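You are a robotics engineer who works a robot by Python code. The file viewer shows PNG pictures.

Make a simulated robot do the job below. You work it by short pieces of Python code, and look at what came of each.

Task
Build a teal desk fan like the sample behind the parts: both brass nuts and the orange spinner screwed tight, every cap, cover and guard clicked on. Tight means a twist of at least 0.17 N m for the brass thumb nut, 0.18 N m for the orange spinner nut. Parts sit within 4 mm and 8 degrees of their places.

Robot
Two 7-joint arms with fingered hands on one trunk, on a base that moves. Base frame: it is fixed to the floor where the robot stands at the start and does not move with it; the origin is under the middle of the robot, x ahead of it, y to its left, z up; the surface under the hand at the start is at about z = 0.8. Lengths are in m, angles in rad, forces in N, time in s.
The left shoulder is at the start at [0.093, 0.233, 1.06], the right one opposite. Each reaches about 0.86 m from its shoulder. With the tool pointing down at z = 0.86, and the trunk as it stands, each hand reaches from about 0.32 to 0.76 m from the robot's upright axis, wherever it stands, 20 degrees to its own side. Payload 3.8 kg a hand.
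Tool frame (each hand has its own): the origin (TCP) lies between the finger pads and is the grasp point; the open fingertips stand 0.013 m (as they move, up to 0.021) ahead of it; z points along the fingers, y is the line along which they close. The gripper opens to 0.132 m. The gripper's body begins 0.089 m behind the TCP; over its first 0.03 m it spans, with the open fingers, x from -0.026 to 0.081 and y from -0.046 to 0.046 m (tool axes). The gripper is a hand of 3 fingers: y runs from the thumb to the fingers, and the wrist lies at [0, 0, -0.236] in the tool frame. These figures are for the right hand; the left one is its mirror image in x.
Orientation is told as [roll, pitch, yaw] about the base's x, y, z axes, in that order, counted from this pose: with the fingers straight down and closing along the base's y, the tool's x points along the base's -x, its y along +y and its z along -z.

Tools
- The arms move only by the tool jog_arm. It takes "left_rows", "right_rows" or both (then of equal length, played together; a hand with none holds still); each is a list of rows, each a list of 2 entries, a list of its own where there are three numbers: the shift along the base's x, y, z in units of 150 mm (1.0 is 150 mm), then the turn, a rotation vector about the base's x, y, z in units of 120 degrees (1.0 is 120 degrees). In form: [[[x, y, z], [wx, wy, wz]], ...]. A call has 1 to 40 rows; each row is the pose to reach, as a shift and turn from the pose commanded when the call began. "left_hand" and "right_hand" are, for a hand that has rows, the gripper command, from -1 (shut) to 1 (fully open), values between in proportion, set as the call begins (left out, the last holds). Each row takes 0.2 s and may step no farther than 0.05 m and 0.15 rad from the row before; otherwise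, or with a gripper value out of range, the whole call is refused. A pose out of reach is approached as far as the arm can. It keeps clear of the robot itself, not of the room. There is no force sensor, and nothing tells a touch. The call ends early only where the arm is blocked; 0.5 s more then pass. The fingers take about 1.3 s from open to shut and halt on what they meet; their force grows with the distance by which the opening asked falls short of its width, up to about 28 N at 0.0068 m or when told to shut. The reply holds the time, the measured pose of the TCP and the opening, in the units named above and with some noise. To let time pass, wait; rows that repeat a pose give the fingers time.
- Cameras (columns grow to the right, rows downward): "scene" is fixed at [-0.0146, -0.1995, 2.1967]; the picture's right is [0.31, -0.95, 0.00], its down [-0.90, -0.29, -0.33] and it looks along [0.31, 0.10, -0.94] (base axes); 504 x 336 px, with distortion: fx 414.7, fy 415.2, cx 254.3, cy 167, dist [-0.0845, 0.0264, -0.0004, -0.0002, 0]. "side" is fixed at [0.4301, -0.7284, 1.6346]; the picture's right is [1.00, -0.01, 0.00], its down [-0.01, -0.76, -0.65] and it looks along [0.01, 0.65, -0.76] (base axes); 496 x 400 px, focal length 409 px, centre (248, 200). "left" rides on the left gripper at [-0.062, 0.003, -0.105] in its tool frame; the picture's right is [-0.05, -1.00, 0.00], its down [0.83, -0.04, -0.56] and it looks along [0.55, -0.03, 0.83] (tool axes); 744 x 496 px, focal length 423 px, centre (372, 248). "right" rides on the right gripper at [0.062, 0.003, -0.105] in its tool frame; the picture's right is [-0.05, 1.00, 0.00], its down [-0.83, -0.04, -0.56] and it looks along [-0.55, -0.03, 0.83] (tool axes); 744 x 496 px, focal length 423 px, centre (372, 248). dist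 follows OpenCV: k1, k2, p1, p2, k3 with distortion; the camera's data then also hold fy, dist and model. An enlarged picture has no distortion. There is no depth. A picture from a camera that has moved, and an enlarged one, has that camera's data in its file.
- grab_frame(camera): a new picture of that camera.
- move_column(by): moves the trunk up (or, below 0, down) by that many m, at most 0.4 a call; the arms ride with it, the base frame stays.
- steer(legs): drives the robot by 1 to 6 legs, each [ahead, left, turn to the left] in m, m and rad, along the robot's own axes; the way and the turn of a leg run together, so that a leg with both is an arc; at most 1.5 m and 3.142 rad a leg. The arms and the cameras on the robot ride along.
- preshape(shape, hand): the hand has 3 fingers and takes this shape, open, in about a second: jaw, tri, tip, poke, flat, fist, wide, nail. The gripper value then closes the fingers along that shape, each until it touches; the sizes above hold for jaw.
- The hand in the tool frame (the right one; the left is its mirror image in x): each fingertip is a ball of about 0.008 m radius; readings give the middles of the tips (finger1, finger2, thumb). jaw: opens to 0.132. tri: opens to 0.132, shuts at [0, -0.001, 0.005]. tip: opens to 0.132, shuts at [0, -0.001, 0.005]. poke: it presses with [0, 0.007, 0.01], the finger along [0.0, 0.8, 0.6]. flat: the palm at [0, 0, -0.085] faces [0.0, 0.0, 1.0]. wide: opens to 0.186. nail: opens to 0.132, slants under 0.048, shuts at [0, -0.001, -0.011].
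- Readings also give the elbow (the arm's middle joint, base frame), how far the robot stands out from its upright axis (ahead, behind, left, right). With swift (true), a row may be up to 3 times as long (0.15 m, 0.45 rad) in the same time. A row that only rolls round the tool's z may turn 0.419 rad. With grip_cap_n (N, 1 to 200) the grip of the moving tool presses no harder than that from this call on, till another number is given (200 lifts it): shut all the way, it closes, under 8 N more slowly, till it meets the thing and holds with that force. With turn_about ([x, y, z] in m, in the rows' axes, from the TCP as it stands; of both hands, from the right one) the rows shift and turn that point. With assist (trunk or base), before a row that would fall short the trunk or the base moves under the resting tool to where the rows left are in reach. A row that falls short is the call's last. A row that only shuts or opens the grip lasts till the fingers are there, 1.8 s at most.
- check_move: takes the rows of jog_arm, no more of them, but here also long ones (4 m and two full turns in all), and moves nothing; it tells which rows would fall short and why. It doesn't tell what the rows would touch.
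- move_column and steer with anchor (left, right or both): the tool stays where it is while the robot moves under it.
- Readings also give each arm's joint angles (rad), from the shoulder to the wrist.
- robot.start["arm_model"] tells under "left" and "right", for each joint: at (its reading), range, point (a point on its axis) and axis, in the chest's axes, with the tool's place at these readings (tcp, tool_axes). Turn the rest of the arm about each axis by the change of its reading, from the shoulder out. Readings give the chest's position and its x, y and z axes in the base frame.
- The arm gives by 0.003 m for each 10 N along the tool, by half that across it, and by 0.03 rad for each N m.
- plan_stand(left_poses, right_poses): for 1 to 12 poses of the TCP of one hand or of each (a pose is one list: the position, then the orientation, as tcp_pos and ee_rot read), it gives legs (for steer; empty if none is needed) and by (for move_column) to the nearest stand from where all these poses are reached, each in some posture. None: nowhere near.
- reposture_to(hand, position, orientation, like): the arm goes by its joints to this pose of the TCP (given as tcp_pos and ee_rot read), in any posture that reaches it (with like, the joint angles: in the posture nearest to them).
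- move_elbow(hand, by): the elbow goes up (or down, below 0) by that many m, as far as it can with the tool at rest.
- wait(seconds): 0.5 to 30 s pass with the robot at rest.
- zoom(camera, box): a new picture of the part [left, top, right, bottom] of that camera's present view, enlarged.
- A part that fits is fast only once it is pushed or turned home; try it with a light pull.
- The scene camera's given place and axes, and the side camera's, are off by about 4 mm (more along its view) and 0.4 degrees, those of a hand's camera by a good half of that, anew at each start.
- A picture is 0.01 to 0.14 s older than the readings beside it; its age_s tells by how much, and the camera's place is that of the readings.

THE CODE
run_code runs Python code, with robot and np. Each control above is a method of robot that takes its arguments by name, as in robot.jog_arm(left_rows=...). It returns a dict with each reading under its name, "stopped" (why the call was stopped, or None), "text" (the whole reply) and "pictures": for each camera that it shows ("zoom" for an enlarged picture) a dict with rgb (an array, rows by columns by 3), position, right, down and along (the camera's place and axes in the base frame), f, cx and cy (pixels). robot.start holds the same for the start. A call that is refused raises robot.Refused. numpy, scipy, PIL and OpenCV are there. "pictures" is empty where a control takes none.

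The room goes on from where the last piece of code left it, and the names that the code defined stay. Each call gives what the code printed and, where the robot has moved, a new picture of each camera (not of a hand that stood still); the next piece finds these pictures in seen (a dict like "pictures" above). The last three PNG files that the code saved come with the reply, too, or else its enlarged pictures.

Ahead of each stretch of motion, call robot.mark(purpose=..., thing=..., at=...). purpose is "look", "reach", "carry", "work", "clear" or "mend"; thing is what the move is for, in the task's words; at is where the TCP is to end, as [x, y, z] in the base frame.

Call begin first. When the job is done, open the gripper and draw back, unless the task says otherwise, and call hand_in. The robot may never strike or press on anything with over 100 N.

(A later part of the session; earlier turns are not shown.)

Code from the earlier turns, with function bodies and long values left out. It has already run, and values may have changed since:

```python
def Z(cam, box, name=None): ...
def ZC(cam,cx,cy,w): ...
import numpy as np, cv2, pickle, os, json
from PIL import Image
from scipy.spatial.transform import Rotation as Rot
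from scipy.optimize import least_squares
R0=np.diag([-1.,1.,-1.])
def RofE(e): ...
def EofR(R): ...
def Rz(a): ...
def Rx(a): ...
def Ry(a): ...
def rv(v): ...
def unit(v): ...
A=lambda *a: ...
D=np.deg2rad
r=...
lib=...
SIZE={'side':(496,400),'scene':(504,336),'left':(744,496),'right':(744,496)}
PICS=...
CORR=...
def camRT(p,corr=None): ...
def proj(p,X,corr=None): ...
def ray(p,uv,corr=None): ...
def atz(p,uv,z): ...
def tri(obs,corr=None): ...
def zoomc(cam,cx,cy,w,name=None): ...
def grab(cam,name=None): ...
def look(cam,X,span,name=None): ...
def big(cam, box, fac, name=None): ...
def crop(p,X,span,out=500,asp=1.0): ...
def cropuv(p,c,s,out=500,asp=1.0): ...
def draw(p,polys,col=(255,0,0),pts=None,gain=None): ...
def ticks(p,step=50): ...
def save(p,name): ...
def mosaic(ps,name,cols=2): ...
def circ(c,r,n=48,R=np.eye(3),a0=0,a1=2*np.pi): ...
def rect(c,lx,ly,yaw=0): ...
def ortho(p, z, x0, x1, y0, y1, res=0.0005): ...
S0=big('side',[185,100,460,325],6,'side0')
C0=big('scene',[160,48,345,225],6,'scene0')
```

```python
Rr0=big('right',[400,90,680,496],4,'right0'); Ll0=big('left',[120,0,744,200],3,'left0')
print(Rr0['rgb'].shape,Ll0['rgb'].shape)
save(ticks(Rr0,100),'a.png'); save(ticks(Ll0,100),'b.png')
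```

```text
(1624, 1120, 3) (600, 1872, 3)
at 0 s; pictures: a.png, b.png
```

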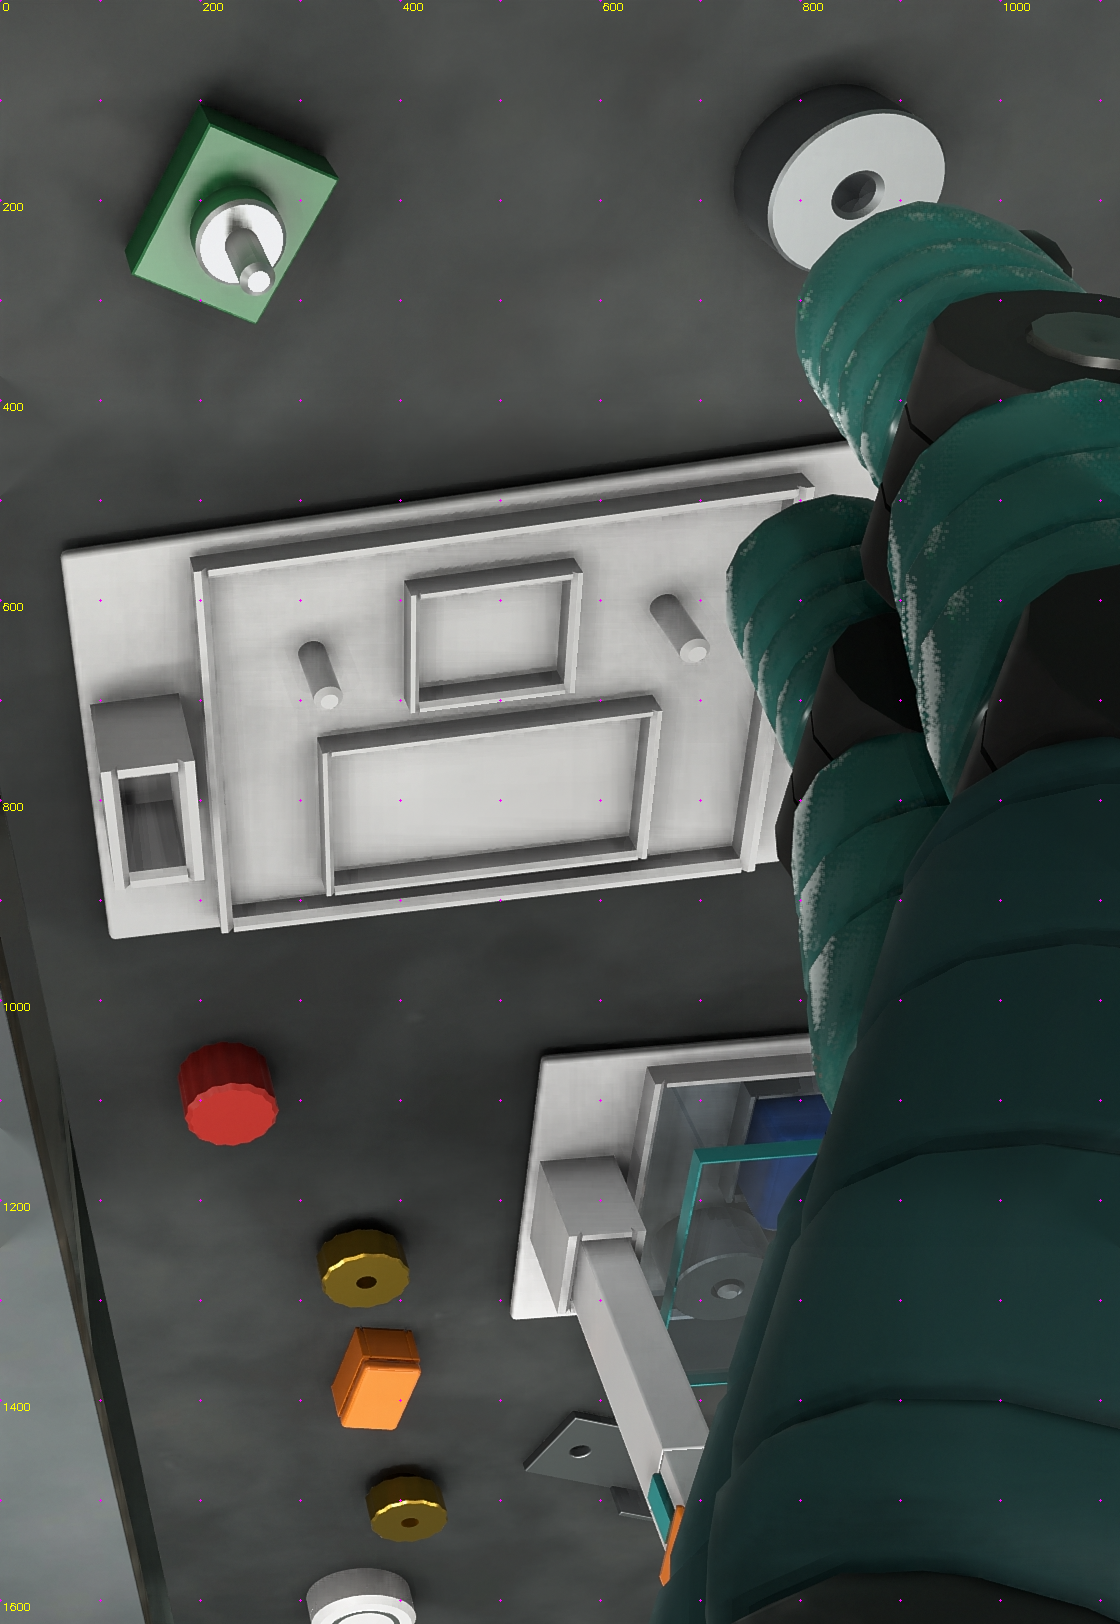

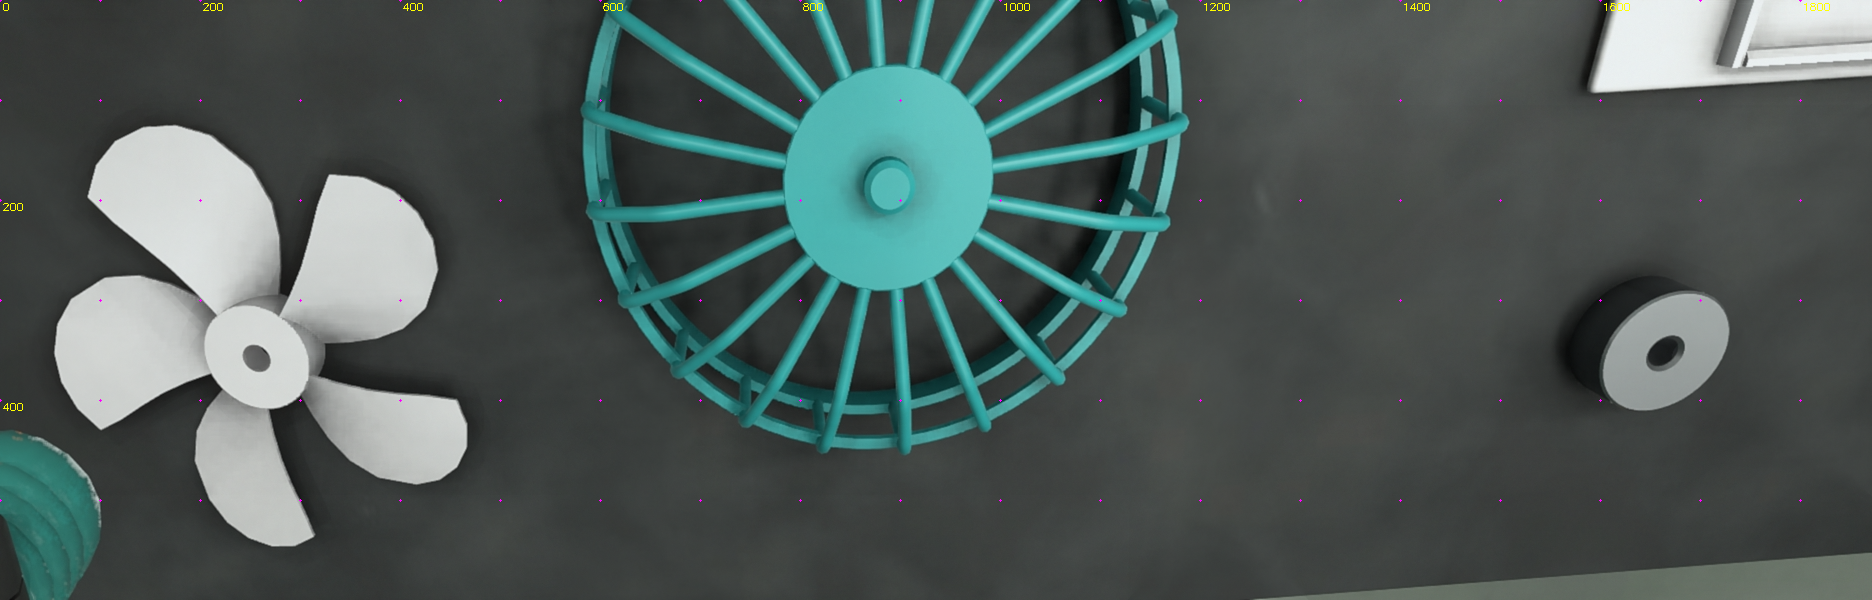

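```python
OBS={
'b_mp':{'side0':(317,870),'scene0':(699,831),'left0':(1591,92)},
'b_pp':{'side0':(587,843),'scene0':(733,661)},
'b_pm':{'side0':(669,1236),'scene0':(1017,716),'right0':(110,938)},
'b_mm':{'side0':(366,1270),'scene0':(990,888),'right0':(61,553)},
'pegP':{'side0':(412,941),'scene0':(794,789),'right0':(695,653)},
'pegM':{'side0':(438,1110),'scene0':(917,813),'right0':(329,701)},
'w1':{'side0':(176,929),'scene0':(730,930),'right0':(858,195),'left0':(1665,353)},
'sw':{'side0':(162,1152),'right0':(259,281)},
'knob':{'side0':(812,1146),'scene0':(993,617),'right0':(231,1114)},
'n1':{'side0':(992,1044),'scene0':(958,492),'right0':(366,1282)},
'n2':{'side0':(1309,980),'scene0':(969,306),'right0':(409,1522)},
'brM':{'side0':(1215,879),'scene0':(877,318),'right0':(580,1451)},
'brC':{'side0':(1227,811),'scene0':(832,287)},
'brP':{'side0':(1239,746),'scene0':(788,256)},
'blade':{'side0':(165,323),'scene0':(155,783),'left0':(256,358)},
'fg':{'side0':(273,472),'scene0':(421,744),'left0':(890,189)},
'badge':{'side0':(1496,995),'scene0':(1007,217)},
'sbadge':{'side0':(932,501),'scene0':(763,349)},
'motor':{'side0':(570,429),'scene0':(463,535)},
'cv_mp':{'side0':(759,303),'scene0':(327,363)},
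'cv_pp':{'side0':(957,296),'scene0':(372,234)},
'cv_h':{'side0':(929,382),'scene0':(448,289)},
's_mm':{'side0':(771,969),'scene0':(861,588),'right0':(542,1058)},
's_pm':{'side0':(1048,948),'right0':(511,1318)},
's_mp':{'side0':(698,630),'scene0':(585,526)},
'sg1':{'side0':(1066,134),'scene0':(283,89)},
'sg2':{'side0':(1210,286),'scene0':(471,80)},
'sg3':{'side0':(1005,241),'scene0':(293,172)},
'sg4':{'side0':(1138,392),'scene0':(475,163)},
}
lib=r'''
CAMS=['side','scene','left','right']
PRI={'side':A(.004,.004,.008,.007,.007,.007),'scene':A(.004,.004,.008,.007,.007,.007),'left':A(.0022,.0022,.004,.004,.004,.004),'right':A(.0022,.0022,.004,.004,.004,.004)}
def bundle(OBS,sig=1.0,verbose=True,posesig=(0.0004,0.0008),extra=None):
    keys=[k for k in OBS if len(OBS[k])>1]
    X0=np.array([tri([(PICS[n],uv) for n,uv in OBS[k].items()])[0] for k in keys])
    def unpack(v): return {c:v[6*i:6*i+6] for i,c in enumerate(CAMS)}, v[24:].reshape(-1,3)
    def res(v):
        c,X=unpack(v); r=[c[k]/PRI[k] for k in CAMS]
        for k,x in zip(keys,X):
            for n,uv in OBS[k].items(): r.append((proj(PICS[n],x,c)-uv)/sig)
        if extra: r.append(extra(c,dict(zip(keys,X))))
        return np.concatenate(r)
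    s=least_squares(res,np.concatenate([CORR[c] for c in CAMS]+[X0.ravel()]),loss='soft_l1',x_scale=1e-3)
    c,X=unpack(s.x)
    for k in CAMS: CORR[k]=c[k].copy()
    P=dict(zip(keys,X))
    if verbose:
        cov=np.linalg.inv(s.jac.T@s.jac); sd=np.sqrt(np.diag(cov))
        for i,k in enumerate(CAMS): print(k,c[k]*1000,'sd',np.round(sd[6*i:6*i+6]*1000,1))
        for k in keys: print(k,P[k],{n:np.round(proj(PICS[n],P[k])-uv,1).tolist() for n,uv in OBS[k].items()})
    return P
'''
open('lib2.py','w').write(lib); exec(lib)
P=bundle(OBS)
```

```text
side [-0.8958 -2.0389  1.5672 -5.3651 -3.1373  1.405 ] sd [2.8 3.3 4.2 3.5 2.9 3. ]
scene [ 3.4855 -1.2419  1.894   2.8712  6.9019 -7.8963] sd [4.9 3.3 5.9 2.7 3.6 3. ]
left [-0.771  -0.0976 -1.5733 -0.5344 -2.6646 -2.3145] sd [2.  1.9 2.5 3.7 3.9 3.3]
right [-0.6617 -0.8856  0.4519 -1.8632 -2.5618  1.1248] sd [1.9 2.  2.2 3.4 3.6 3.3]
b_mp [ 0.4071 -0.1618  0.804 ] {'side0': [-0.3, -0.1], 'scene0': [0.0, 0.2], 'left0': [0.0, -0.2]}
b_pp [ 0.5178 -0.1495  0.8032] {'side0': [-0.4, 0.2], 'scene0': [-0.0, -0.9]}
b_pm [ 0.5366 -0.3234  0.8038] {'side0': [0.3, -0.1], 'scene0': [-0.0, 0.8], 'right0': [-0.0, 0.0]}
b_mm [ 0.426  -0.3355  0.8036] {'side0': [-0.0, 0.5], 'scene0': [-0.6, 3.0], 'right0': [0.2, 0.5]}
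pegP [ 0.4448 -0.2085  0.8229] {'side0': [-0.1, 0.5], 'scene0': [1.4, -1.2], 'right0': [0.4, -0.2]}
pegM [ 0.4531 -0.2816  0.8227] {'side0': [-0.1, 0.1], 'scene0': [1.4, -0.6], 'right0': [0.2, -0.2]}
w1 [ 0.3523 -0.197   0.8162] {'side0': [0.1, -0.9], 'scene0': [0.3, -0.5], 'right0': [-0.3, -0.1], 'left0': [-0.2, 0.2]}
sw [ 0.3535 -0.3055  0.838 ] {'side0': [0.1, -0.2], 'right0': [-0.1, -0.1]}
knob [ 0.5912 -0.2924  0.8132] {'side0': [-0.0, -0.9], 'scene0': [0.3, -0.6], 'right0': [-0.4, -0.3]}
n1 [ 0.6652 -0.2502  0.8122] {'side0': [-0.1, -0.1], 'scene0': [-0.2, -0.2], 'right0': [-0.2, 0.0]}
n2 [ 0.7933 -0.2232  0.8117] {'side0': [0.1, 0.1], 'scene0': [0.1, 0.1], 'right0': [0.2, 0.0]}
brM [ 0.7717 -0.1692  0.8021] {'side0': [0.0, -0.4], 'scene0': [-0.3, 0.1], 'right0': [-0.4, 0.0]}
brC [ 0.7844 -0.1356  0.802 ] {'side0': [-0.0, 0.0], 'scene0': [0.0, -0.1]}
brP [ 0.7972 -0.1022  0.8021] {'side0': [-0.1, 0.1], 'scene0': [0.0, -0.3]}
blade [0.3316 0.1535 0.8122] {'side0': [0.5, 0.2], 'scene0': [0.0, 0.0], 'left0': [-0.1, 0.2]}
fg [0.3885 0.0039 0.8642] {'side0': [-0.2, -0.1], 'scene0': [-0.4, 0.2], 'left0': [0.2, -0.2]}
badge [ 0.8646 -0.2298  0.8103] {'side0': [0.2, -0.1], 'scene0': [-0.0, 0.4]}
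sbadge [ 0.6357 -0.1181  0.9744] {'side0': [0.2, -0.1], 'scene0': [-0.0, 0.4]}
motor [0.5175 0.0222 0.8702] {'side0': [-0.1, 0.0], 'scene0': [-0.0, -0.1]}
cv_mp [0.6187 0.1482 0.8268] {'side0': [-0.1, 0.1], 'scene0': [0.0, -0.1]}
cv_pp [0.7149 0.1528 0.8258] {'side0': [-0.4, 0.2], 'scene0': [0.1, -0.7]}
cv_h [0.6922 0.0937 0.8263] {'side0': [-0.1, 0.1], 'scene0': [0.0, -0.2]}
s_mm [ 0.5867 -0.2104  0.8027] {'side0': [0.3, 0.8], 'scene0': [-1.1, 2.1], 'right0': [0.2, 0.5]}
s_pm [ 0.6973 -0.2023  0.8036] {'side0': [-0.0, 0.2], 'right0': [0.1, 0.0]}
s_mp [ 0.5741 -0.0363  0.803 ] {'side0': [-0.1, 0.1], 'scene0': [-0.0, -0.2]}
sg1 [0.7763 0.2325 0.8601] {'side0': [0.6, -0.3], 'scene0': [-0.1, 1.3]}
sg2 [0.8219 0.1217 0.8595] {'side0': [-0.0, 0.0], 'scene0': [0.0, -0.0]}
sg3 [0.7565 0.2248 0.7974] {'side0': [0.2, -0.1], 'scene0': [-0.0, 0.3]}
sg4 [0.8006 0.1134 0.7988] {'side0': [-0.2, 0.1], 'scene0': [0.0, -0.4]}
at 0 s; pictures: none, as the robot has not moved
```

```python
mosaic([zoomc('side',168,280,130),zoomc('side',225,95,130),zoomc('scene',330,212,70),zoomc('scene',220,152,70)],'a.png')
mosaic([zoomc('right',100,300,372),zoomc('right',630,260,372),zoomc('left',100,260,372),zoomc('left',630,280,372)],'b.png')
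```

```text
at 0 s; pictures: a.png, b.png
```

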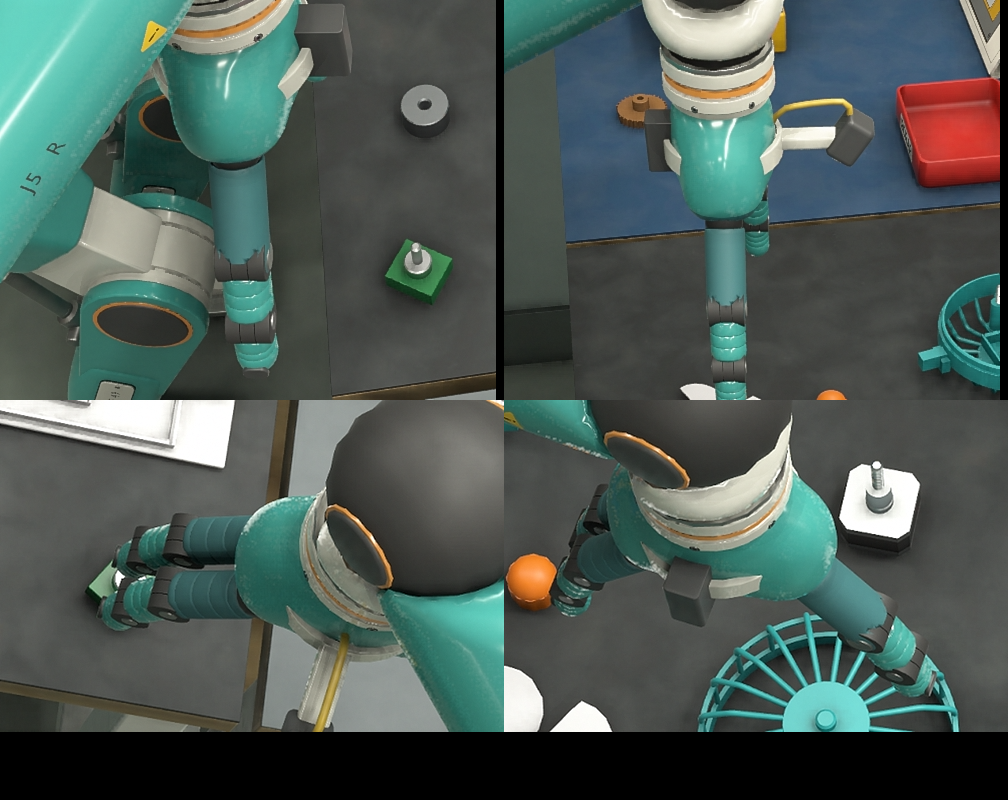

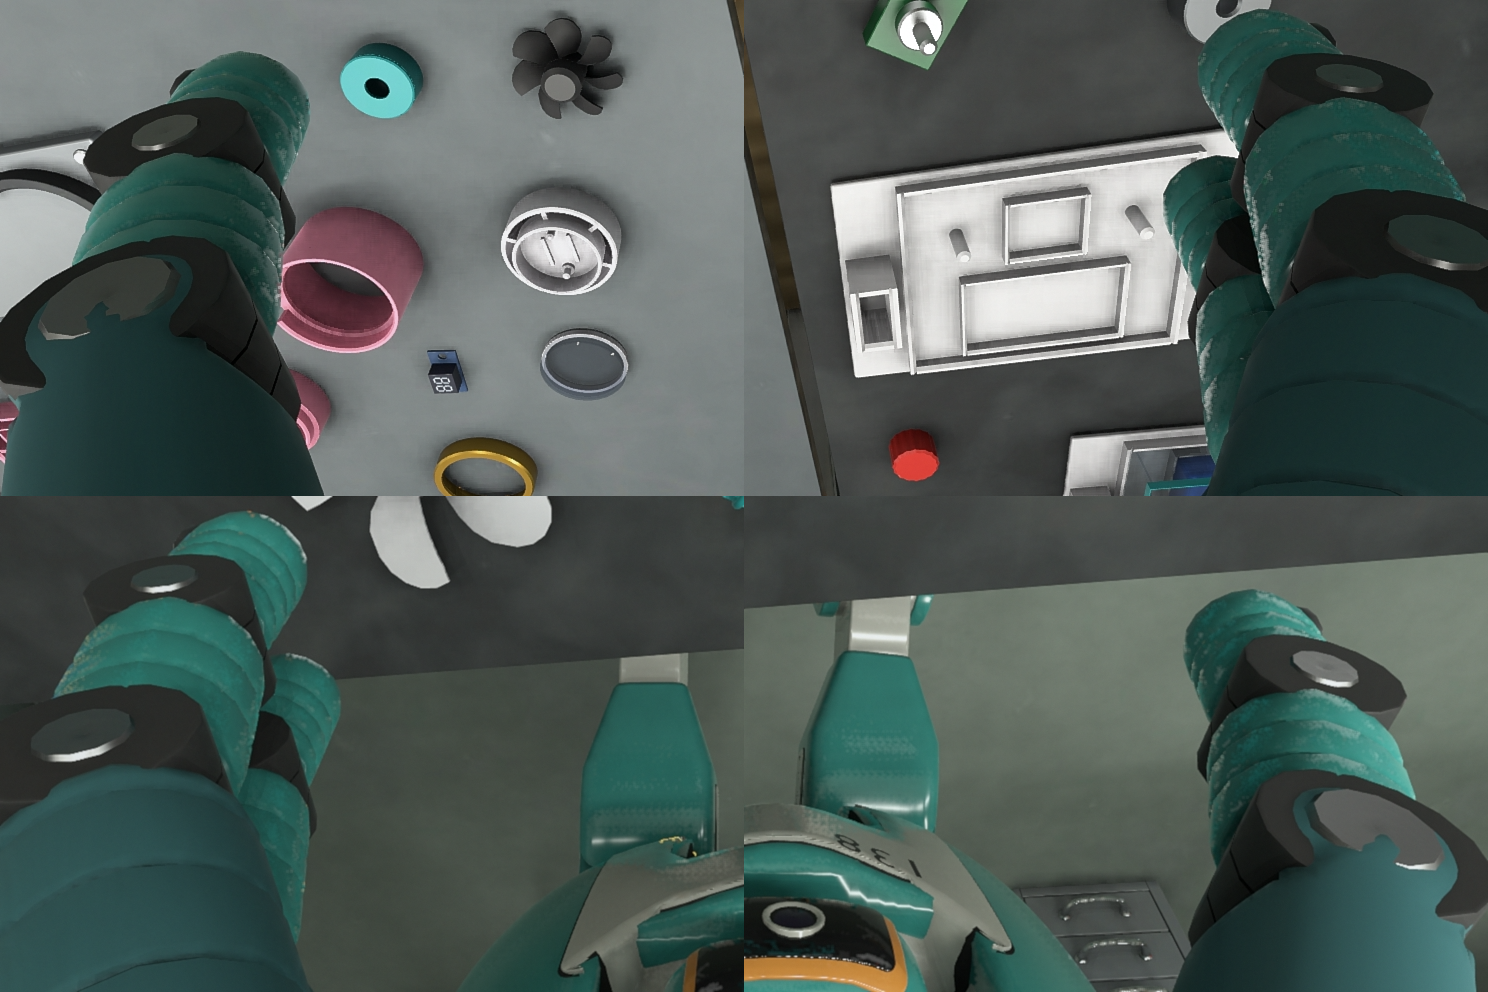

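```python
def cv(n,u,v,s,out=700,asp=0.8,step=50): 
    return ticks(cropuv(n,(u,v),s,out,asp),step)
c1=cv('side0',655,175,3.0,1000,0.7); c2=cv('side0',566,495,4.0,500,1.4); c3=cv('scene0',465,568,6.0,500,1.4)
save(c1,'a.png'); mosaic([c2,c3],'b.png')
c4=cv('side0',462,688,3.0,400,1.75); c5=cv('scene0',647,688,6.0,400,1.75); c6=cv('side0',1277,422,3.0,400,1.75); c7=cv('scene0',598,105,5.0,400,1.75)
mosaic([c4,c5,c6,c7],'c.png',4)
```

```text
at 0 s; pictures: a.png, b.png, c.png
```

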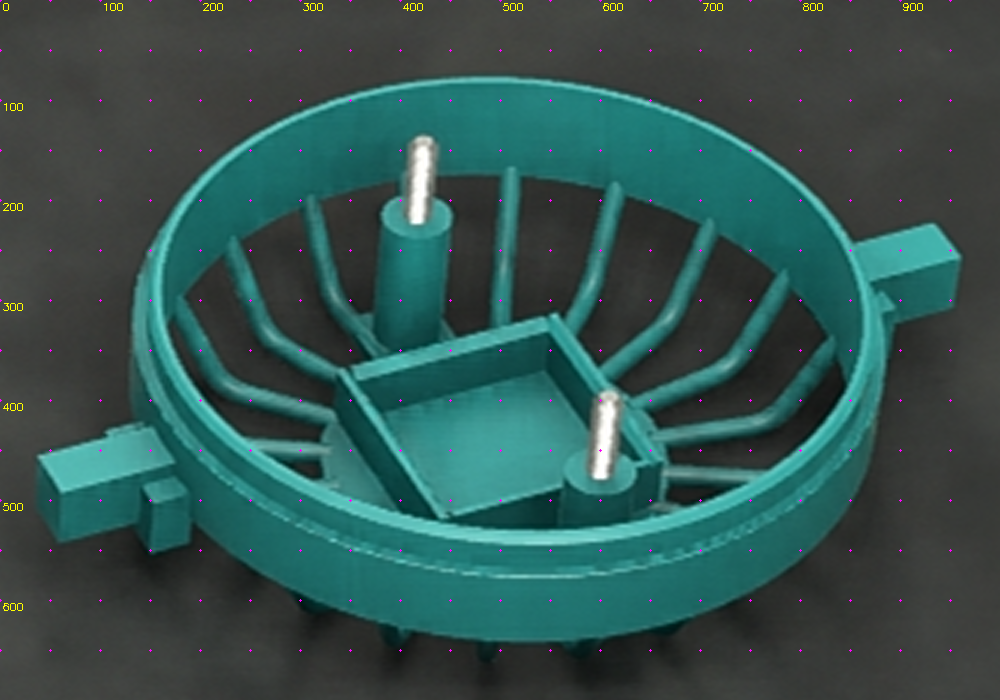

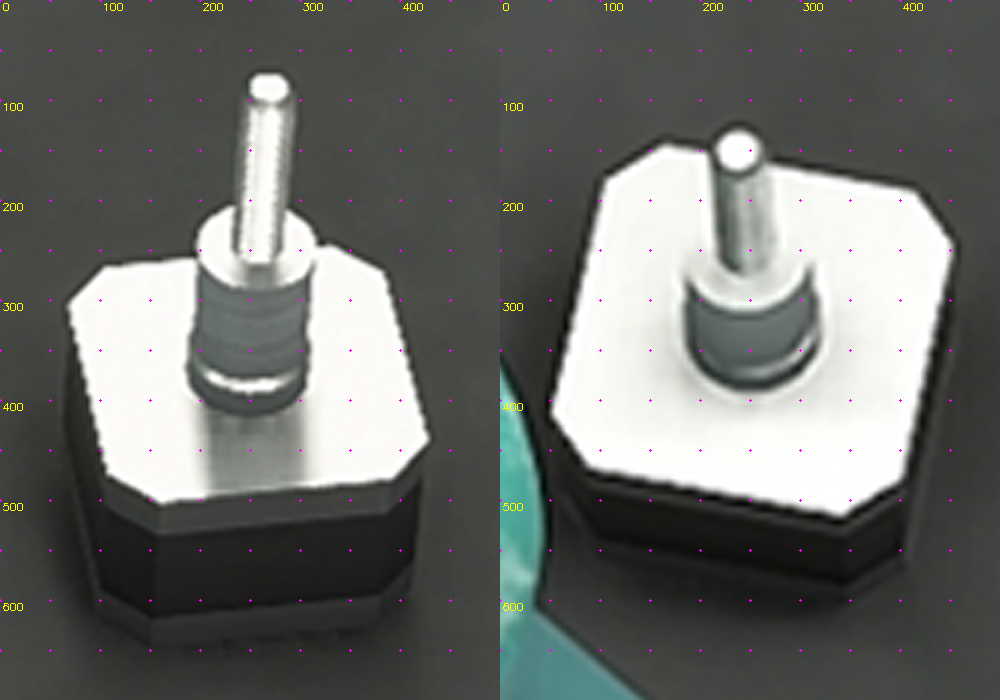

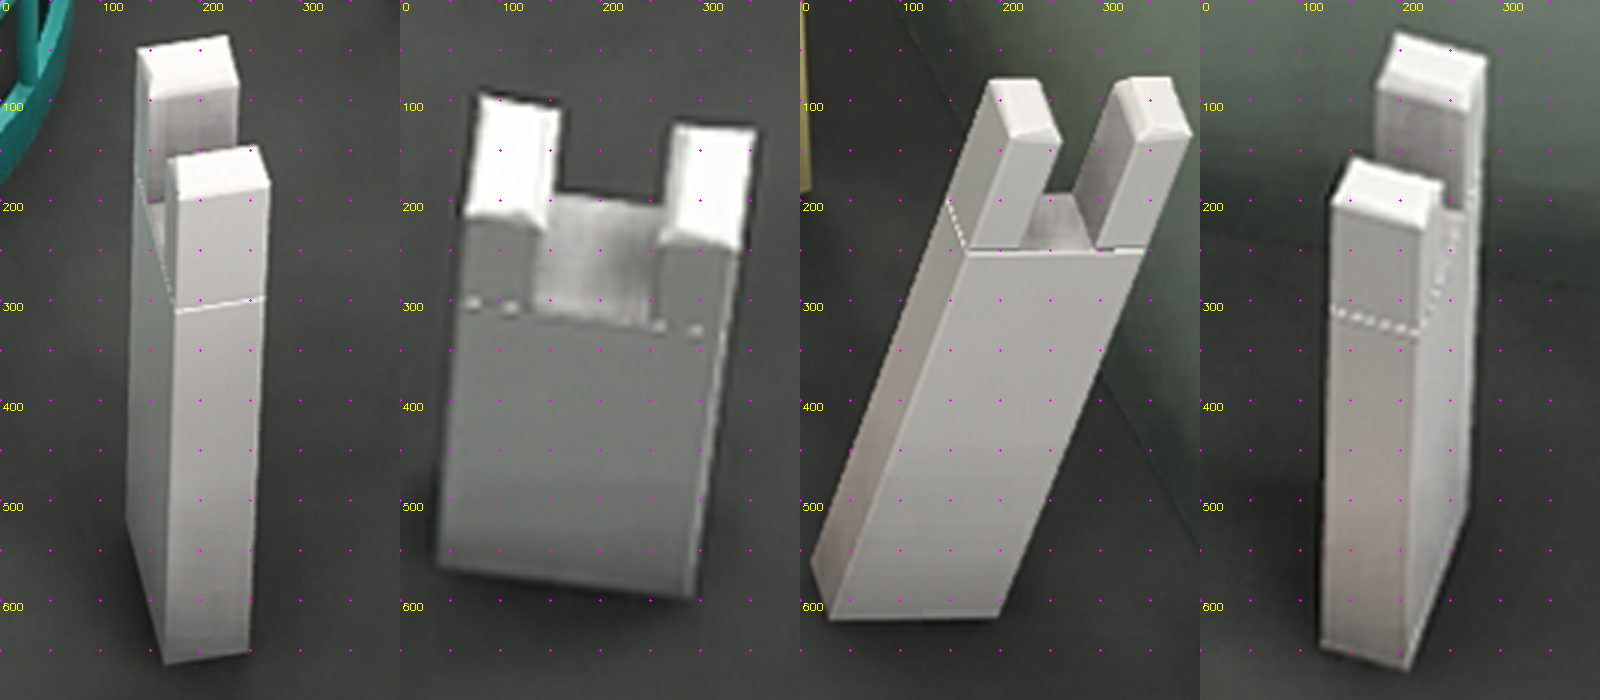

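```python
def T(*o): 
    X,e=tri(list(zip(o[::2],o[1::2]))); print(X,e); return X
def zat(p,uv,xy):
    t,d=ray(p,uv); s=np.dot(np.asarray(xy)[:2]-t[:2],d[:2])/np.dot(d[:2],d[:2]); return t+s*d
print('motor')
T(c2,(270,86),c3,(237,149)); 
m1=T(c2,(104,267),c3,(106,180)); m2=T(c2,(335,245),c3,(166,144)); m3=T(c2,(385,272),c3,(166+0,144))
# top octagon via side at z guess
for uv in [(68,305),(104,267),(335,245),(385,272),(430,437),(395,478),(160,503),(107,474)]: print('s',atz(c2,uv,0.824))
for uv in [(106,180),(166,144),(415,191),(455,245),(403,478),(346,516),(89,466),(51,412)]: print('c',atz(c3,uv,0.824))
print('bottom',atz(c2,(152,645),0.7995),atz(c2,(382,622),0.7995))
print('collar top',zat(c2,(257,247),(0.5175,0.0222)), 'ring', zat(c2,(248,362),(0.5175,0.0222)), 'top',zat(c2,(248,378),(0.5175,0.0222)))
print('post1')
a=T(c4,(165,663),c5,(294,598)); print(atz(c4,(165,663),0.7995),atz(c4,(248,651),0.7995),atz(c4,(125,522),0.7995),atz(c5,(38,567),0.7995),atz(c5,(294,598),0.7995))
T(c4,(177,312),c5,(328,335)); T(c4,(177,200),c5,(338,247)); T(c4,(270,182),c5,(356,130));T(c4,(137,48),c5,(66,210))
print('post2')
print(atz(c6,(30,618),0.7995),atz(c6,(198,616),0.7995),atz(c6,(11,562),0.7995),atz(c7,(121,645),0.7995),atz(c7,(208,671),0.7995),atz(c7,(268,515),0.7995))
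T(c6,(168,252),c7,(217,335)); T(c6,(212,140),c7,(226,228)); T(c6,(392,133),c7,(287,60))
print('rear guard')
T(PICS['side0'],(800,134),PICS['scene0'],(151,259)); T(PICS['side0'],(808,145),PICS['scene0'],(167,258))
```

```text
motor
[0.518  0.0225 0.8699] [0.08 0.08]
[0.5119 0.0347 0.8373] [11.54 11.54]
[0.5296 0.0352 0.8324] [1.52 1.52]
[0.5344 0.0372 0.8245] [0.15 0.15]
s [0.4985 0.0332 0.824 ]
s [0.5028 0.039  0.824 ]
s [0.5292 0.0421 0.824 ]
s [0.5346 0.0378 0.824 ]
s [0.5379 0.0125 0.824 ]
s [0.5336 0.0064 0.824 ]
s [0.5072 0.003  0.824 ]
s [0.5016 0.0074 0.824 ]
c [0.5288 0.0418 0.824 ]
c [0.5345 0.0373 0.824 ]
c [0.5375 0.0116 0.824 ]
c [0.5332 0.0058 0.824 ]
c [0.5073 0.0026 0.824 ]
c [0.5016 0.0067 0.824 ]
c [0.4986 0.0331 0.824 ]
c [0.5029 0.0387 0.824 ]
bottom [0.5075 0.0035 0.7995] [0.5337 0.0066 0.7995]
collar top [0.518  0.0221 0.8449] ring [0.518  0.0221 0.8262] top [0.5182 0.0221 0.8236]
post1
[ 0.4625 -0.1219  0.8014] [0.21 0.21]
[ 0.4628 -0.1204  0.7995] [ 0.4744 -0.1185  0.7995] [ 0.4578 -0.0957  0.7995] [ 0.458  -0.0964  0.7995] [ 0.4629 -0.1219  0.7995]
[ 0.4625 -0.1215  0.8791] [0.27 0.27]
[ 0.4624 -0.1214  0.9024] [0.16 0.16]
[ 0.4742 -0.1194  0.9032] [0.16 0.16]
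[ 0.4579 -0.0959  0.9028] [0.05 0.05]
post2
[0.8219 0.0346 0.7995] [0.8477 0.0347 0.7995] [0.8217 0.0464 0.7995] [0.8215 0.046  0.7995] [0.8214 0.0339 0.7995] [0.8465 0.0337 0.7995]
[0.8213 0.0345 0.8781] [0.33 0.33]
[0.8214 0.0339 0.9012] [0.1 0.1]
[0.8468 0.0341 0.902 ] [0.33 0.33]
rear guard
[0.655  0.2811 0.8221] [0.22 0.22]
[0.6581 0.2712 0.823 ] [0.1 0.1]
at 0 s; pictures: none, as the robot has not moved
```

```python
S0,C0,R0p=PICS['side0'],PICS['scene0'],PICS['right0']
c1=cv('side0',492,1045,3.2,1200,1.25,50); save(c1,'a.png')
c2=cv('right0',440,700,2.0,1600,0.66,50); save(c2,'b.png')
```

```text
at 0 s; pictures: a.png, b.png
```

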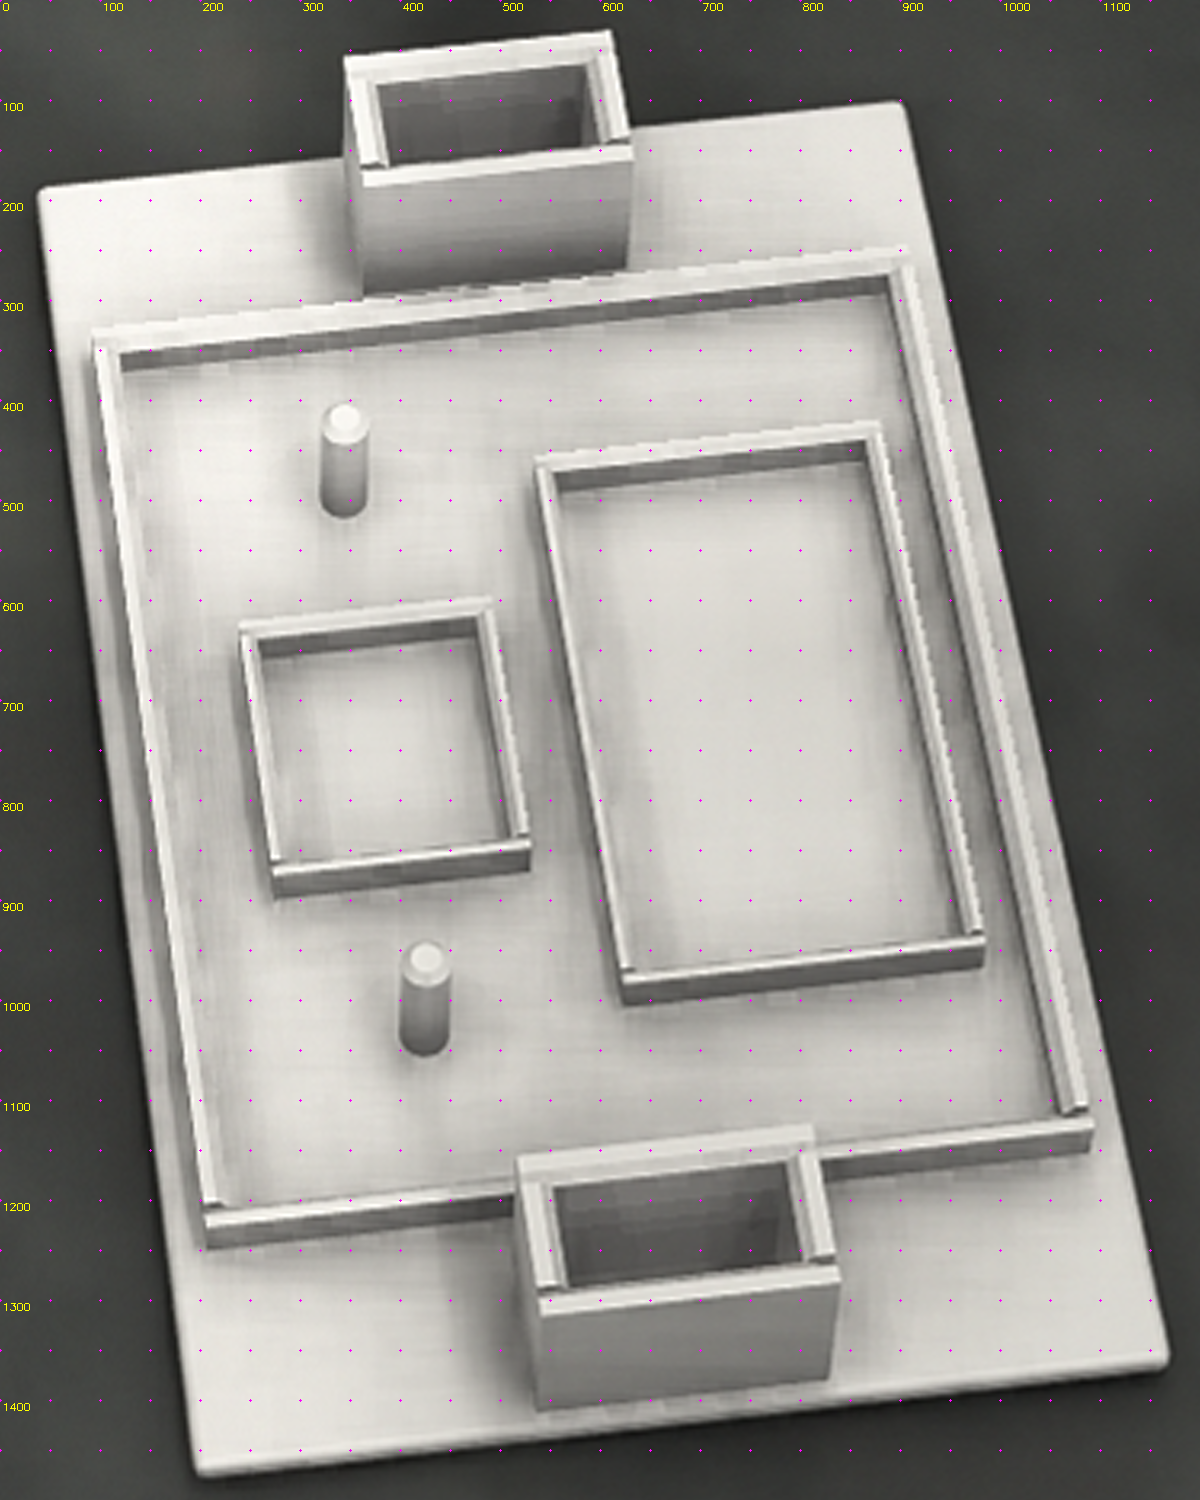

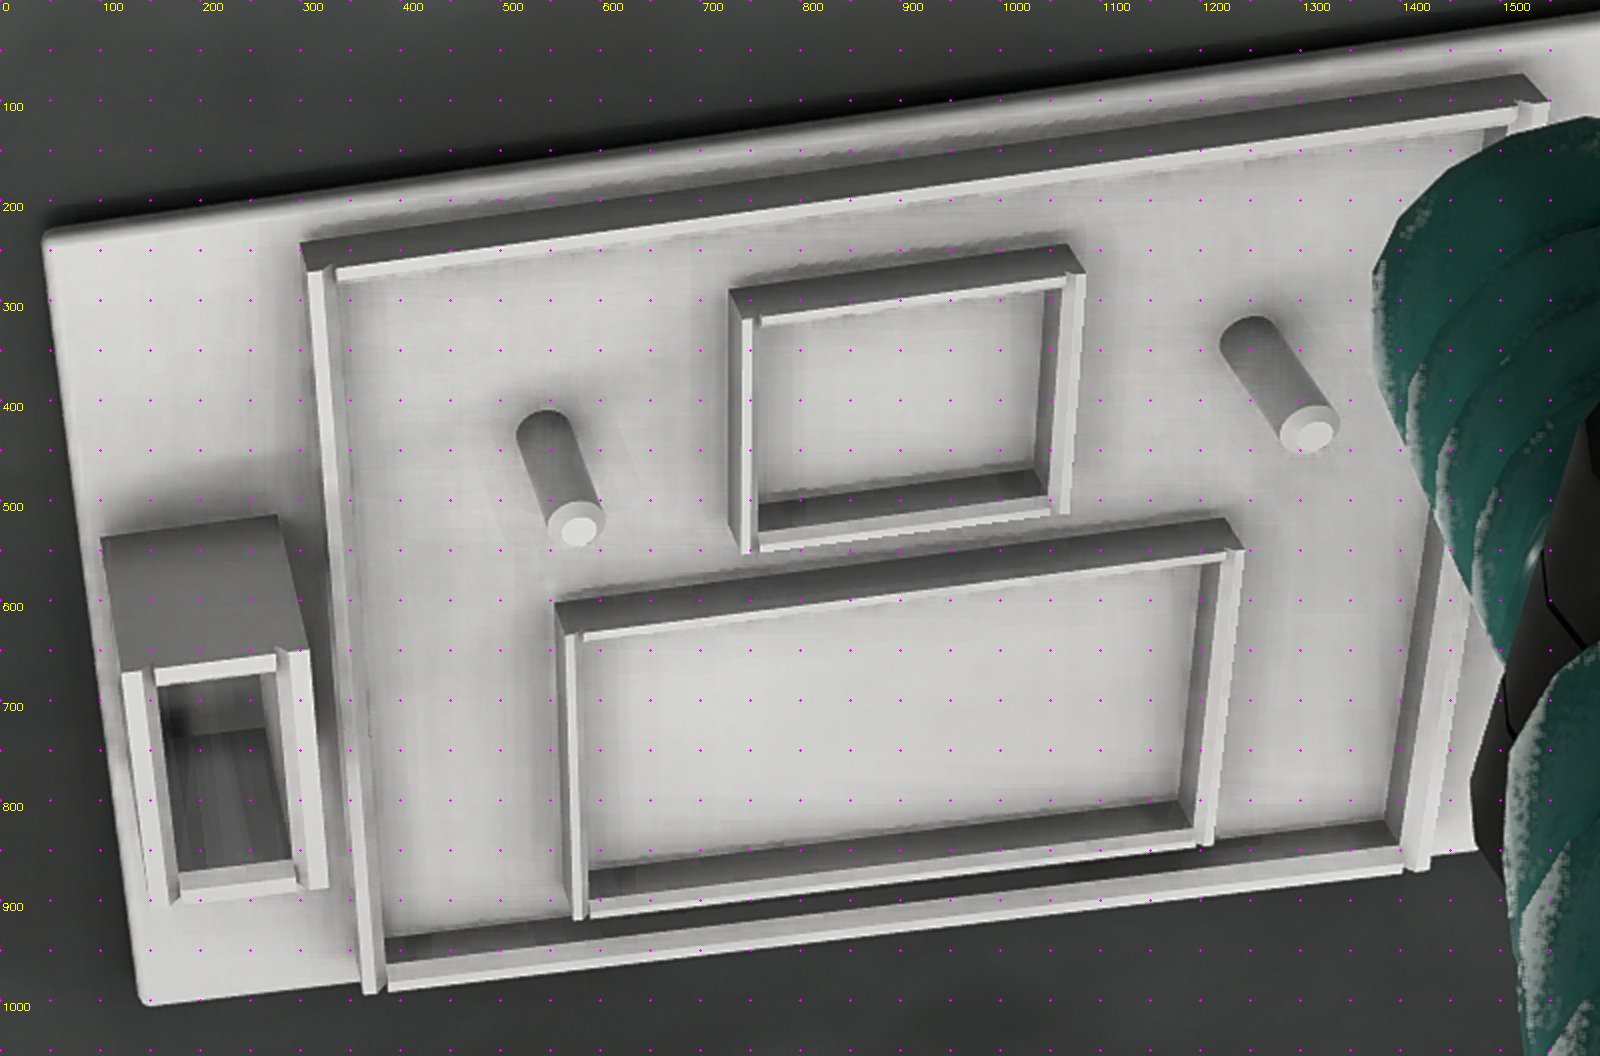

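```python
def ob(key,name,c,uv):
    p=PICS[name]; OBS.setdefault(key,{})[name]=((uv[0]-c['cx'])/c['f']*p['f']+p['cx'],(uv[1]-c['cy'])/c['f']*p['f']+p['cy'])
for k,a,b in [('rim_mp',(93,336),(1549,102)),('rim_pp',(908,252),(1430,868)),('rim_pm',(1093,1120),(363,994)),('rim_mm',(206,1221),(307,272)),
 ('sb_mp',(239,625),(1085,274)),('sb_pp',(490,600),(1069,513)),('sb_pm',(531,845),(741,553)),('sb_mm',(274,872),(741,320)),
 ('bb_mp',(535,460),(1244,550)),('bb_pp',(880,424),(1213,844)),('bb_pm',(985,938),(573,920)),('bb_mm',(623,979),(566,635)),
 ('sk_mp',(517,1162),(309,650)),('sk_pp',(813,1128),(328,886)),('sk_pm',(840,1279),(152,906)),('sk_mm',(540,1315),(123,673)),
 ('skb_mm',(540,1413),(101,538)),('pegP',(345,416),(1315,435)),('pegM',(426,958),(578,531)),('bbb_mm',(624,1005),(555,603)),('sbb_mm',(275,897),(729,290))]:
    ob(k,'side0',c1,a); ob(k,'right0',c2,b)
for k in ['b_mp','b_pp','b_pm','b_mm','s_mm','s_pm','s_mp']: OBS[k+'_x']=OBS.pop(k)
keep={k:v for k,v in OBS.items() if not k.endswith('_x')}
P=bundle(keep,verbose=False); print({k:v*1000 for k,v in CORR.items()})
cs=[P['rim_'+k] for k in ['mp','pp','pm','mm']]
BC=np.mean(cs,0); d=(cs[0]+cs[1]-cs[2]-cs[3]); BYAW=np.arctan2(-d[0],d[1]); print(BC,np.degrees(BYAW))
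def inB(X): q=Rz(-BYAW)@(X-A(BC[0],BC[1],0)); return np.round(q*1000,1)
for k in P:
    if k[:3] in ['rim','sb_','bb_','sk_','skb','peg','bbb','sbb']: print(k,inB(P[k]),{n:np.round(proj(PICS[n],P[k])-uv,1).tolist() for n,uv in OBS[k].items()})
for uv in [(344,60),(611,33),(633,158),(364,187)]: print(inB(atz(c1,uv,P['sk_mm'][2])))
```

```text
{'side': array([-0.2728, -2.5268, -0.4392, -5.7146, -3.4905,  2.3694]), 'scene': array([ 6.0478, -1.3475,  0.9211,  3.0462,  5.5075, -8.2353]), 'left': array([-0.2967,  0.1106, -2.4222, -1.0231, -2.5796, -2.321 ]), 'right': array([ 0.0198, -1.6261,  1.5549, -3.9374, -4.6451,  0.6162])}
[ 0.472  -0.2427  0.8106] 6.135183481363011
pegP [-23.1  36.8 822.6] {'side0': [-0.2, 1.0], 'scene0': [0.4, -0.8], 'right0': [0.4, -0.0]}
pegM [-22.9 -37.  822.6] {'side0': [0.1, 0.2], 'scene0': [0.7, 0.2], 'right0': [0.3, -0.0]}
rim_mp [-51.5  60.8 810.8] {'side0': [0.1, -1.6], 'right0': [-0.4, -0.1]}
rim_pp [ 51.5  61.7 809.9] {'side0': [0.0, -2.0], 'right0': [-0.5, -0.2]}
rim_pm [ 51.6 -61.  810.4] {'side0': [-0.3, 2.0], 'right0': [0.6, 0.3]}
rim_mm [-51.6 -61.4 811.3] {'side0': [-0.3, 0.8], 'right0': [0.4, 0.2]}
sb_mp [-38.4  16.9 810.8] {'side0': [0.1, -0.4], 'right0': [-0.2, -0.1]}
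sb_pp [ -7.7  17.1 810.6] {'side0': [0.1, -1.1], 'right0': [-0.4, -0.2]}
sb_pm [ -7.7 -17.3 810.5] {'side0': [-0.1, 0.6], 'right0': [0.3, 0.1]}
sb_mm [-38.4 -17.7 811. ] {'side0': [-0.2, 0.9], 'right0': [0.3, 0.2]}
bb_mp [  0.5  36.2 810.5] {'side0': [0.1, -0.8], 'right0': [-0.3, -0.1]}
bb_pp [ 43.6  36.6 810. ] {'side0': [0.1, -1.1], 'right0': [-0.4, -0.2]}
bb_pm [ 43.5 -36.2 810.5] {'side0': [-0.2, 1.4], 'right0': [0.5, 0.2]}
bb_mm [  0.5 -36.2 810.7] {'side0': [-0.2, 0.7], 'right0': [0.3, 0.2]}
sk_mp [-16.5 -66.1 828.4] {'side0': [0.3, -1.6], 'right0': [-0.5, -0.3]}
sk_pp [ 17.3 -66.  827.7] {'side0': [0.2, -0.5], 'right0': [-0.3, -0.1]}
sk_pm [ 17.  -85.1 828. ] {'side0': [-0.2, 0.5], 'right0': [0.3, 0.2]}
sk_mm [-16.7 -85.4 828.6] {'side0': [0.2, -0.5], 'right0': [-0.3, -0.2]}
skb_mm [-16.  -85.4 804.1] {'side0': [0.2, -0.6], 'right0': [-0.3, -0.2]}
bbb_mm [  0.9 -36.2 804.5] {'side0': [-0.1, 0.4], 'right0': [0.2, 0.1]}
sbb_mm [-38.2 -17.4 805. ] {'side0': [-0.1, 0.4], 'right0': [0.2, 0.1]}
[-17.   85.3 828.6]
[ 16.7  85.4 828.6]
[ 16.6  66.4 828.6]
[-17.   66.1 828.6]
at 0 s; pictures: none, as the robot has not moved
```

```python
lib=r'''
def seg(a,b,n=12,m=0.1):
    return np.asarray(a,float)+np.linspace(m,1-m,n)[:,None]*(np.asarray(b,float)-np.asarray(a,float))
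def segs(Pl,idx=None,n=12,m=0.1):
    return [seg(Pl[i],Pl[i+1],n,m) for i in (range(len(Pl)-1) if idx is None else idx)]
def campos(p): return camRT(p)[1]
def cyl_edges(c,r,h,p,R=np.eye(3),top=True,bot=True,side=True,rt=None,n=40):
    # c: top centre. visible edges of a cylinder from picture p
    v=R.T@(campos(p)-c); a=np.arctan2(v[1],v[0]); d=np.hypot(v[0],v[1]); b=np.arccos(min(r/d,1)) if d>r else 0
    o=[]
    if top: o.append(circ(c,r if rt is None else rt,n,R))
    if bot: o.append(circ(c-R[:,2]*h,r,n//2,R,a-b*0.9,a+b*0.9))
    if side:
        for s in (-1,1):
            e=R@A(r*np.cos(a+s*b),r*np.sin(a+s*b),0); o.append(seg(c+e,c+e-R[:,2]*h,8,0.15))
    return o
def edge_search(img,uv,nrm,w,thr):
    s=np.arange(-w-1,w+1.01,0.5)
    pts=uv[:,None,:]+s[None,:,None]*nrm[:,None,:]-0.5
    v=cv2.remap(img,pts[...,0].astype(np.float32),pts[...,1].astype(np.float32),cv2.INTER_LINEAR,borderMode=cv2.BORDER_REPLICATE)
    g=np.linalg.norm(v[:,4:]-v[:,:-4],axis=-1)/2; sc=s[2:-2]
    gw=g*np.exp(-0.5*(sc/(w*0.9))**2)
    k=np.argmax(gw,1); i=np.arange(len(k)); kk=np.clip(k,1,len(sc)-2)
    a,b,c=g[i,kk-1],g[i,kk],g[i,kk+1]; den=a-2*b+c
    off=np.where(den<-1e-6,0.5*(a-c)/np.minimum(den,-1e-6),0).clip(-1,1)
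    H,W=img.shape[:2]
    ok=(b>thr)&(k==kk)&(uv[:,0]>3)&(uv[:,0]<W-3)&(uv[:,1]>3)&(uv[:,1]<H-3)
    return sc[kk]+0.5*off,ok
def fingermask(rgb):
    h=cv2.cvtColor(rgb,cv2.COLOR_RGB2HSV); m=((h[...,0]>72)&(h[...,0]<102)&(h[...,1]>70)).astype(np.uint8)
    return cv2.dilate(cv2.morphologyEx(m,cv2.MORPH_OPEN,np.ones((5,5))),np.ones((9,9)))>0
def efit(model,x0,pics,free=None,ws=(12,7,4,3),thr=3,prior=None,mask=None,show=None,verbose=True,gam=0.7,blur=1.0,cols=2):
    # model(x(dict),pic)->list of polylines ; x0 dict
    x=dict(x0); free=list(x) if free is None else free
    imgs=[cv2.GaussianBlur((255*(p['rgb']/255.)**gam).astype(np.float32),(0,0),blur) for p in pics]
    masks=[mask(p) if mask else None for p in pics]
    for w in ws:
        data=[]
        for p,img,mk in zip(pics,imgs,masks):
            L=[proj(p,Q) for Q in model(x,p)]
            uv=np.concatenate(L); tg=np.concatenate([np.gradient(l,axis=0) for l in L]); tg/=np.maximum(np.linalg.norm(tg,axis=1,keepdims=True),1e-9)
            nr=np.stack([-tg[:,1],tg[:,0]],1); d,ok=edge_search(img,uv,nr,w,thr); tgt=uv+d[:,None]*nr
            if mk is not None:
                ok&=~mk[np.clip(tgt[:,1].astype(int),0,mk.shape[0]-1),np.clip(tgt[:,0].astype(int),0,mk.shape[1]-1)]
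            data.append((tgt,nr,ok))
        def res(v):
            y=dict(x); y.update(zip(free,v)); r=[]
            for p,(tgt,nr,ok) in zip(pics,data):
                uv=proj(p,np.concatenate(model(y,p))); r.append(np.sum((uv-tgt)*nr,1)[ok]*p.get('wt',1))
            r.append(np.array([(y[k]-x0[k])/(prior or {}).get(k,0.05) for k in free]))
            return np.concatenate(r)
        s=least_squares(res,[x[k] for k in free],loss='cauchy',f_scale=max(0.8,w/5),x_scale=1e-3)
        x.update(zip(free,s.x))
    r=s.fun[:-len(free)]; sd=np.sqrt(np.diag(np.linalg.inv(s.jac.T@s.jac)))
    if verbose: print({k:round(float(v),5) for k,v in x.items()},'med res %.2f px, inl %.2f n %d'%(np.median(abs(r)),np.mean(abs(r)<1.5),len(r)),'sd',np.round(sd*1000,2))
    if show:
        out=[]
        for p,(tgt,nr,ok) in zip(pics,data):
            q=draw(p,model(x,p),(255,0,0),gain=gam)
            for t in tgt[ok]: cv2.circle(q['rgb'],(int(t[0]),int(t[1])),1,(255,255,0),-1)
            out.append(q)
        if isinstance(show,list): show+=out
        else: mosaic(out,show,cols)
    return x
def box_edges(c,lx,ly,h,R,p,top=True,bot=True,vert=True,m=0.12):
    # c: top centre
    L=np.array([[-1,-1,0],[1,-1,0],[1,1,0],[-1,1,0],[-1,-1,0]])*A(lx/2,ly/2,0); Tp=c+L@R.T; B=Tp-R[:,2]*h
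    N=np.array([[0,-1,0],[1,0,0],[0,1,0],[-1,0,0]])@R.T; cp=campos(p)
    vis=[N[i]@(cp-Tp[i])>0 for i in range(4)]
    o=segs(Tp,m=m) if top else []
    if bot: o+=[seg(B[i],B[i+1],12,m) for i in range(4) if vis[i]]
    if vert: o+=[seg(Tp[i],B[i],6,0.2) for i in range(4) if vis[i] or vis[i-1]]
    return o
def poseR(x): return rv([x.get('rx',0),x.get('ry',0),0])@Rz(x.get('yaw',0))
def poseP(x): return A(x['x'],x['y'],x['z'])
'''
open('lib3.py','w').write(lib); exec(lib)
sh=[]
def m_sw(x,p):
    R=poseR(x); c=poseP(x)
    return box_edges(c,x['lx'],x['ly'],x['h'],R,p)
X=A(0.3535,-0.3055,0.812)
print(atz(R0p,(210,125),0.81),atz(R0p,(337,180),0.81),atz(R0p,(257,322),0.81),atz(R0p,(133,273),0.81))
xs=efit(m_sw,dict(x=.3535,y=-.3055,z=.810,yaw=D(-26),lx=.030,ly=.026,h=.010),[crop('right0',X,.07,400),crop('side0',X,.07,400)],show=sh,ws=(20,12,7,4,3))
def m_cyl(x,p): return cyl_edges(poseP(x),x['r'],x['h'],p,poseR(x))
X=P['w1']; xw=efit(m_cyl,dict(x=X[0],y=X[1],z=X[2],r=.015,h=.016),[crop(n,X,.06,400) for n in ['left0','side0','scene0']],show=sh)
X=P['knob']; xk=efit(m_cyl,dict(x=X[0],y=X[1],z=X[2],r=.012,h=.014),[crop(n,X,.06,400) for n in ['right0','side0','scene0']],show=sh)
X=P['n1']; xn=efit(m_cyl,dict(x=X[0],y=X[1],z=X[2],r=.012,h=.010),[crop(n,X,.06,400) for n in ['right0','side0','scene0']],show=sh)
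mosaic(sh,'a.png',4)
```

```text
[ 0.3359 -0.3104  0.81  ] [ 0.347  -0.2873  0.81  ] [ 0.3735 -0.2998  0.81  ] [ 0.3626 -0.3231  0.81  ]
{'x': 0.35342, 'y': -0.30587, 'z': 0.81321, 'yaw': -0.44644, 'lx': 0.02968, 'ly': 0.02558, 'h': 0.01158} med res 0.74 px, inl 0.74 n 180 sd [0.05 0.05 0.15 3.37 0.08 0.1  0.28]
{'x': 0.35221, 'y': -0.19778, 'z': 0.81684, 'r': 0.01449, 'h': 0.01654} med res 0.79 px, inl 0.85 n 216 sd [0.03 0.03 0.06 0.02 0.13]
{'x': 0.59184, 'y': -0.29265, 'z': 0.81284, 'r': 0.0117, 'h': 0.01362} med res 0.97 px, inl 0.75 n 234 sd [0.05 0.03 0.08 0.03 0.14]
{'x': 0.66589, 'y': -0.25041, 'z': 0.81112, 'r': 0.01206, 'h': 0.00806} med res 1.04 px, inl 0.66 n 229 sd [0.06 0.04 0.09 0.03 0.11]
Traceback (most recent call last):
  File "code14", line 90, in <module>
    mosaic(sh,'a.png',4)
    ~~~~~~^^^^^^^^^^^^^^
ValueError: max() iterable argument is empty
at 0 s; pictures: none, as the robot has not moved
```

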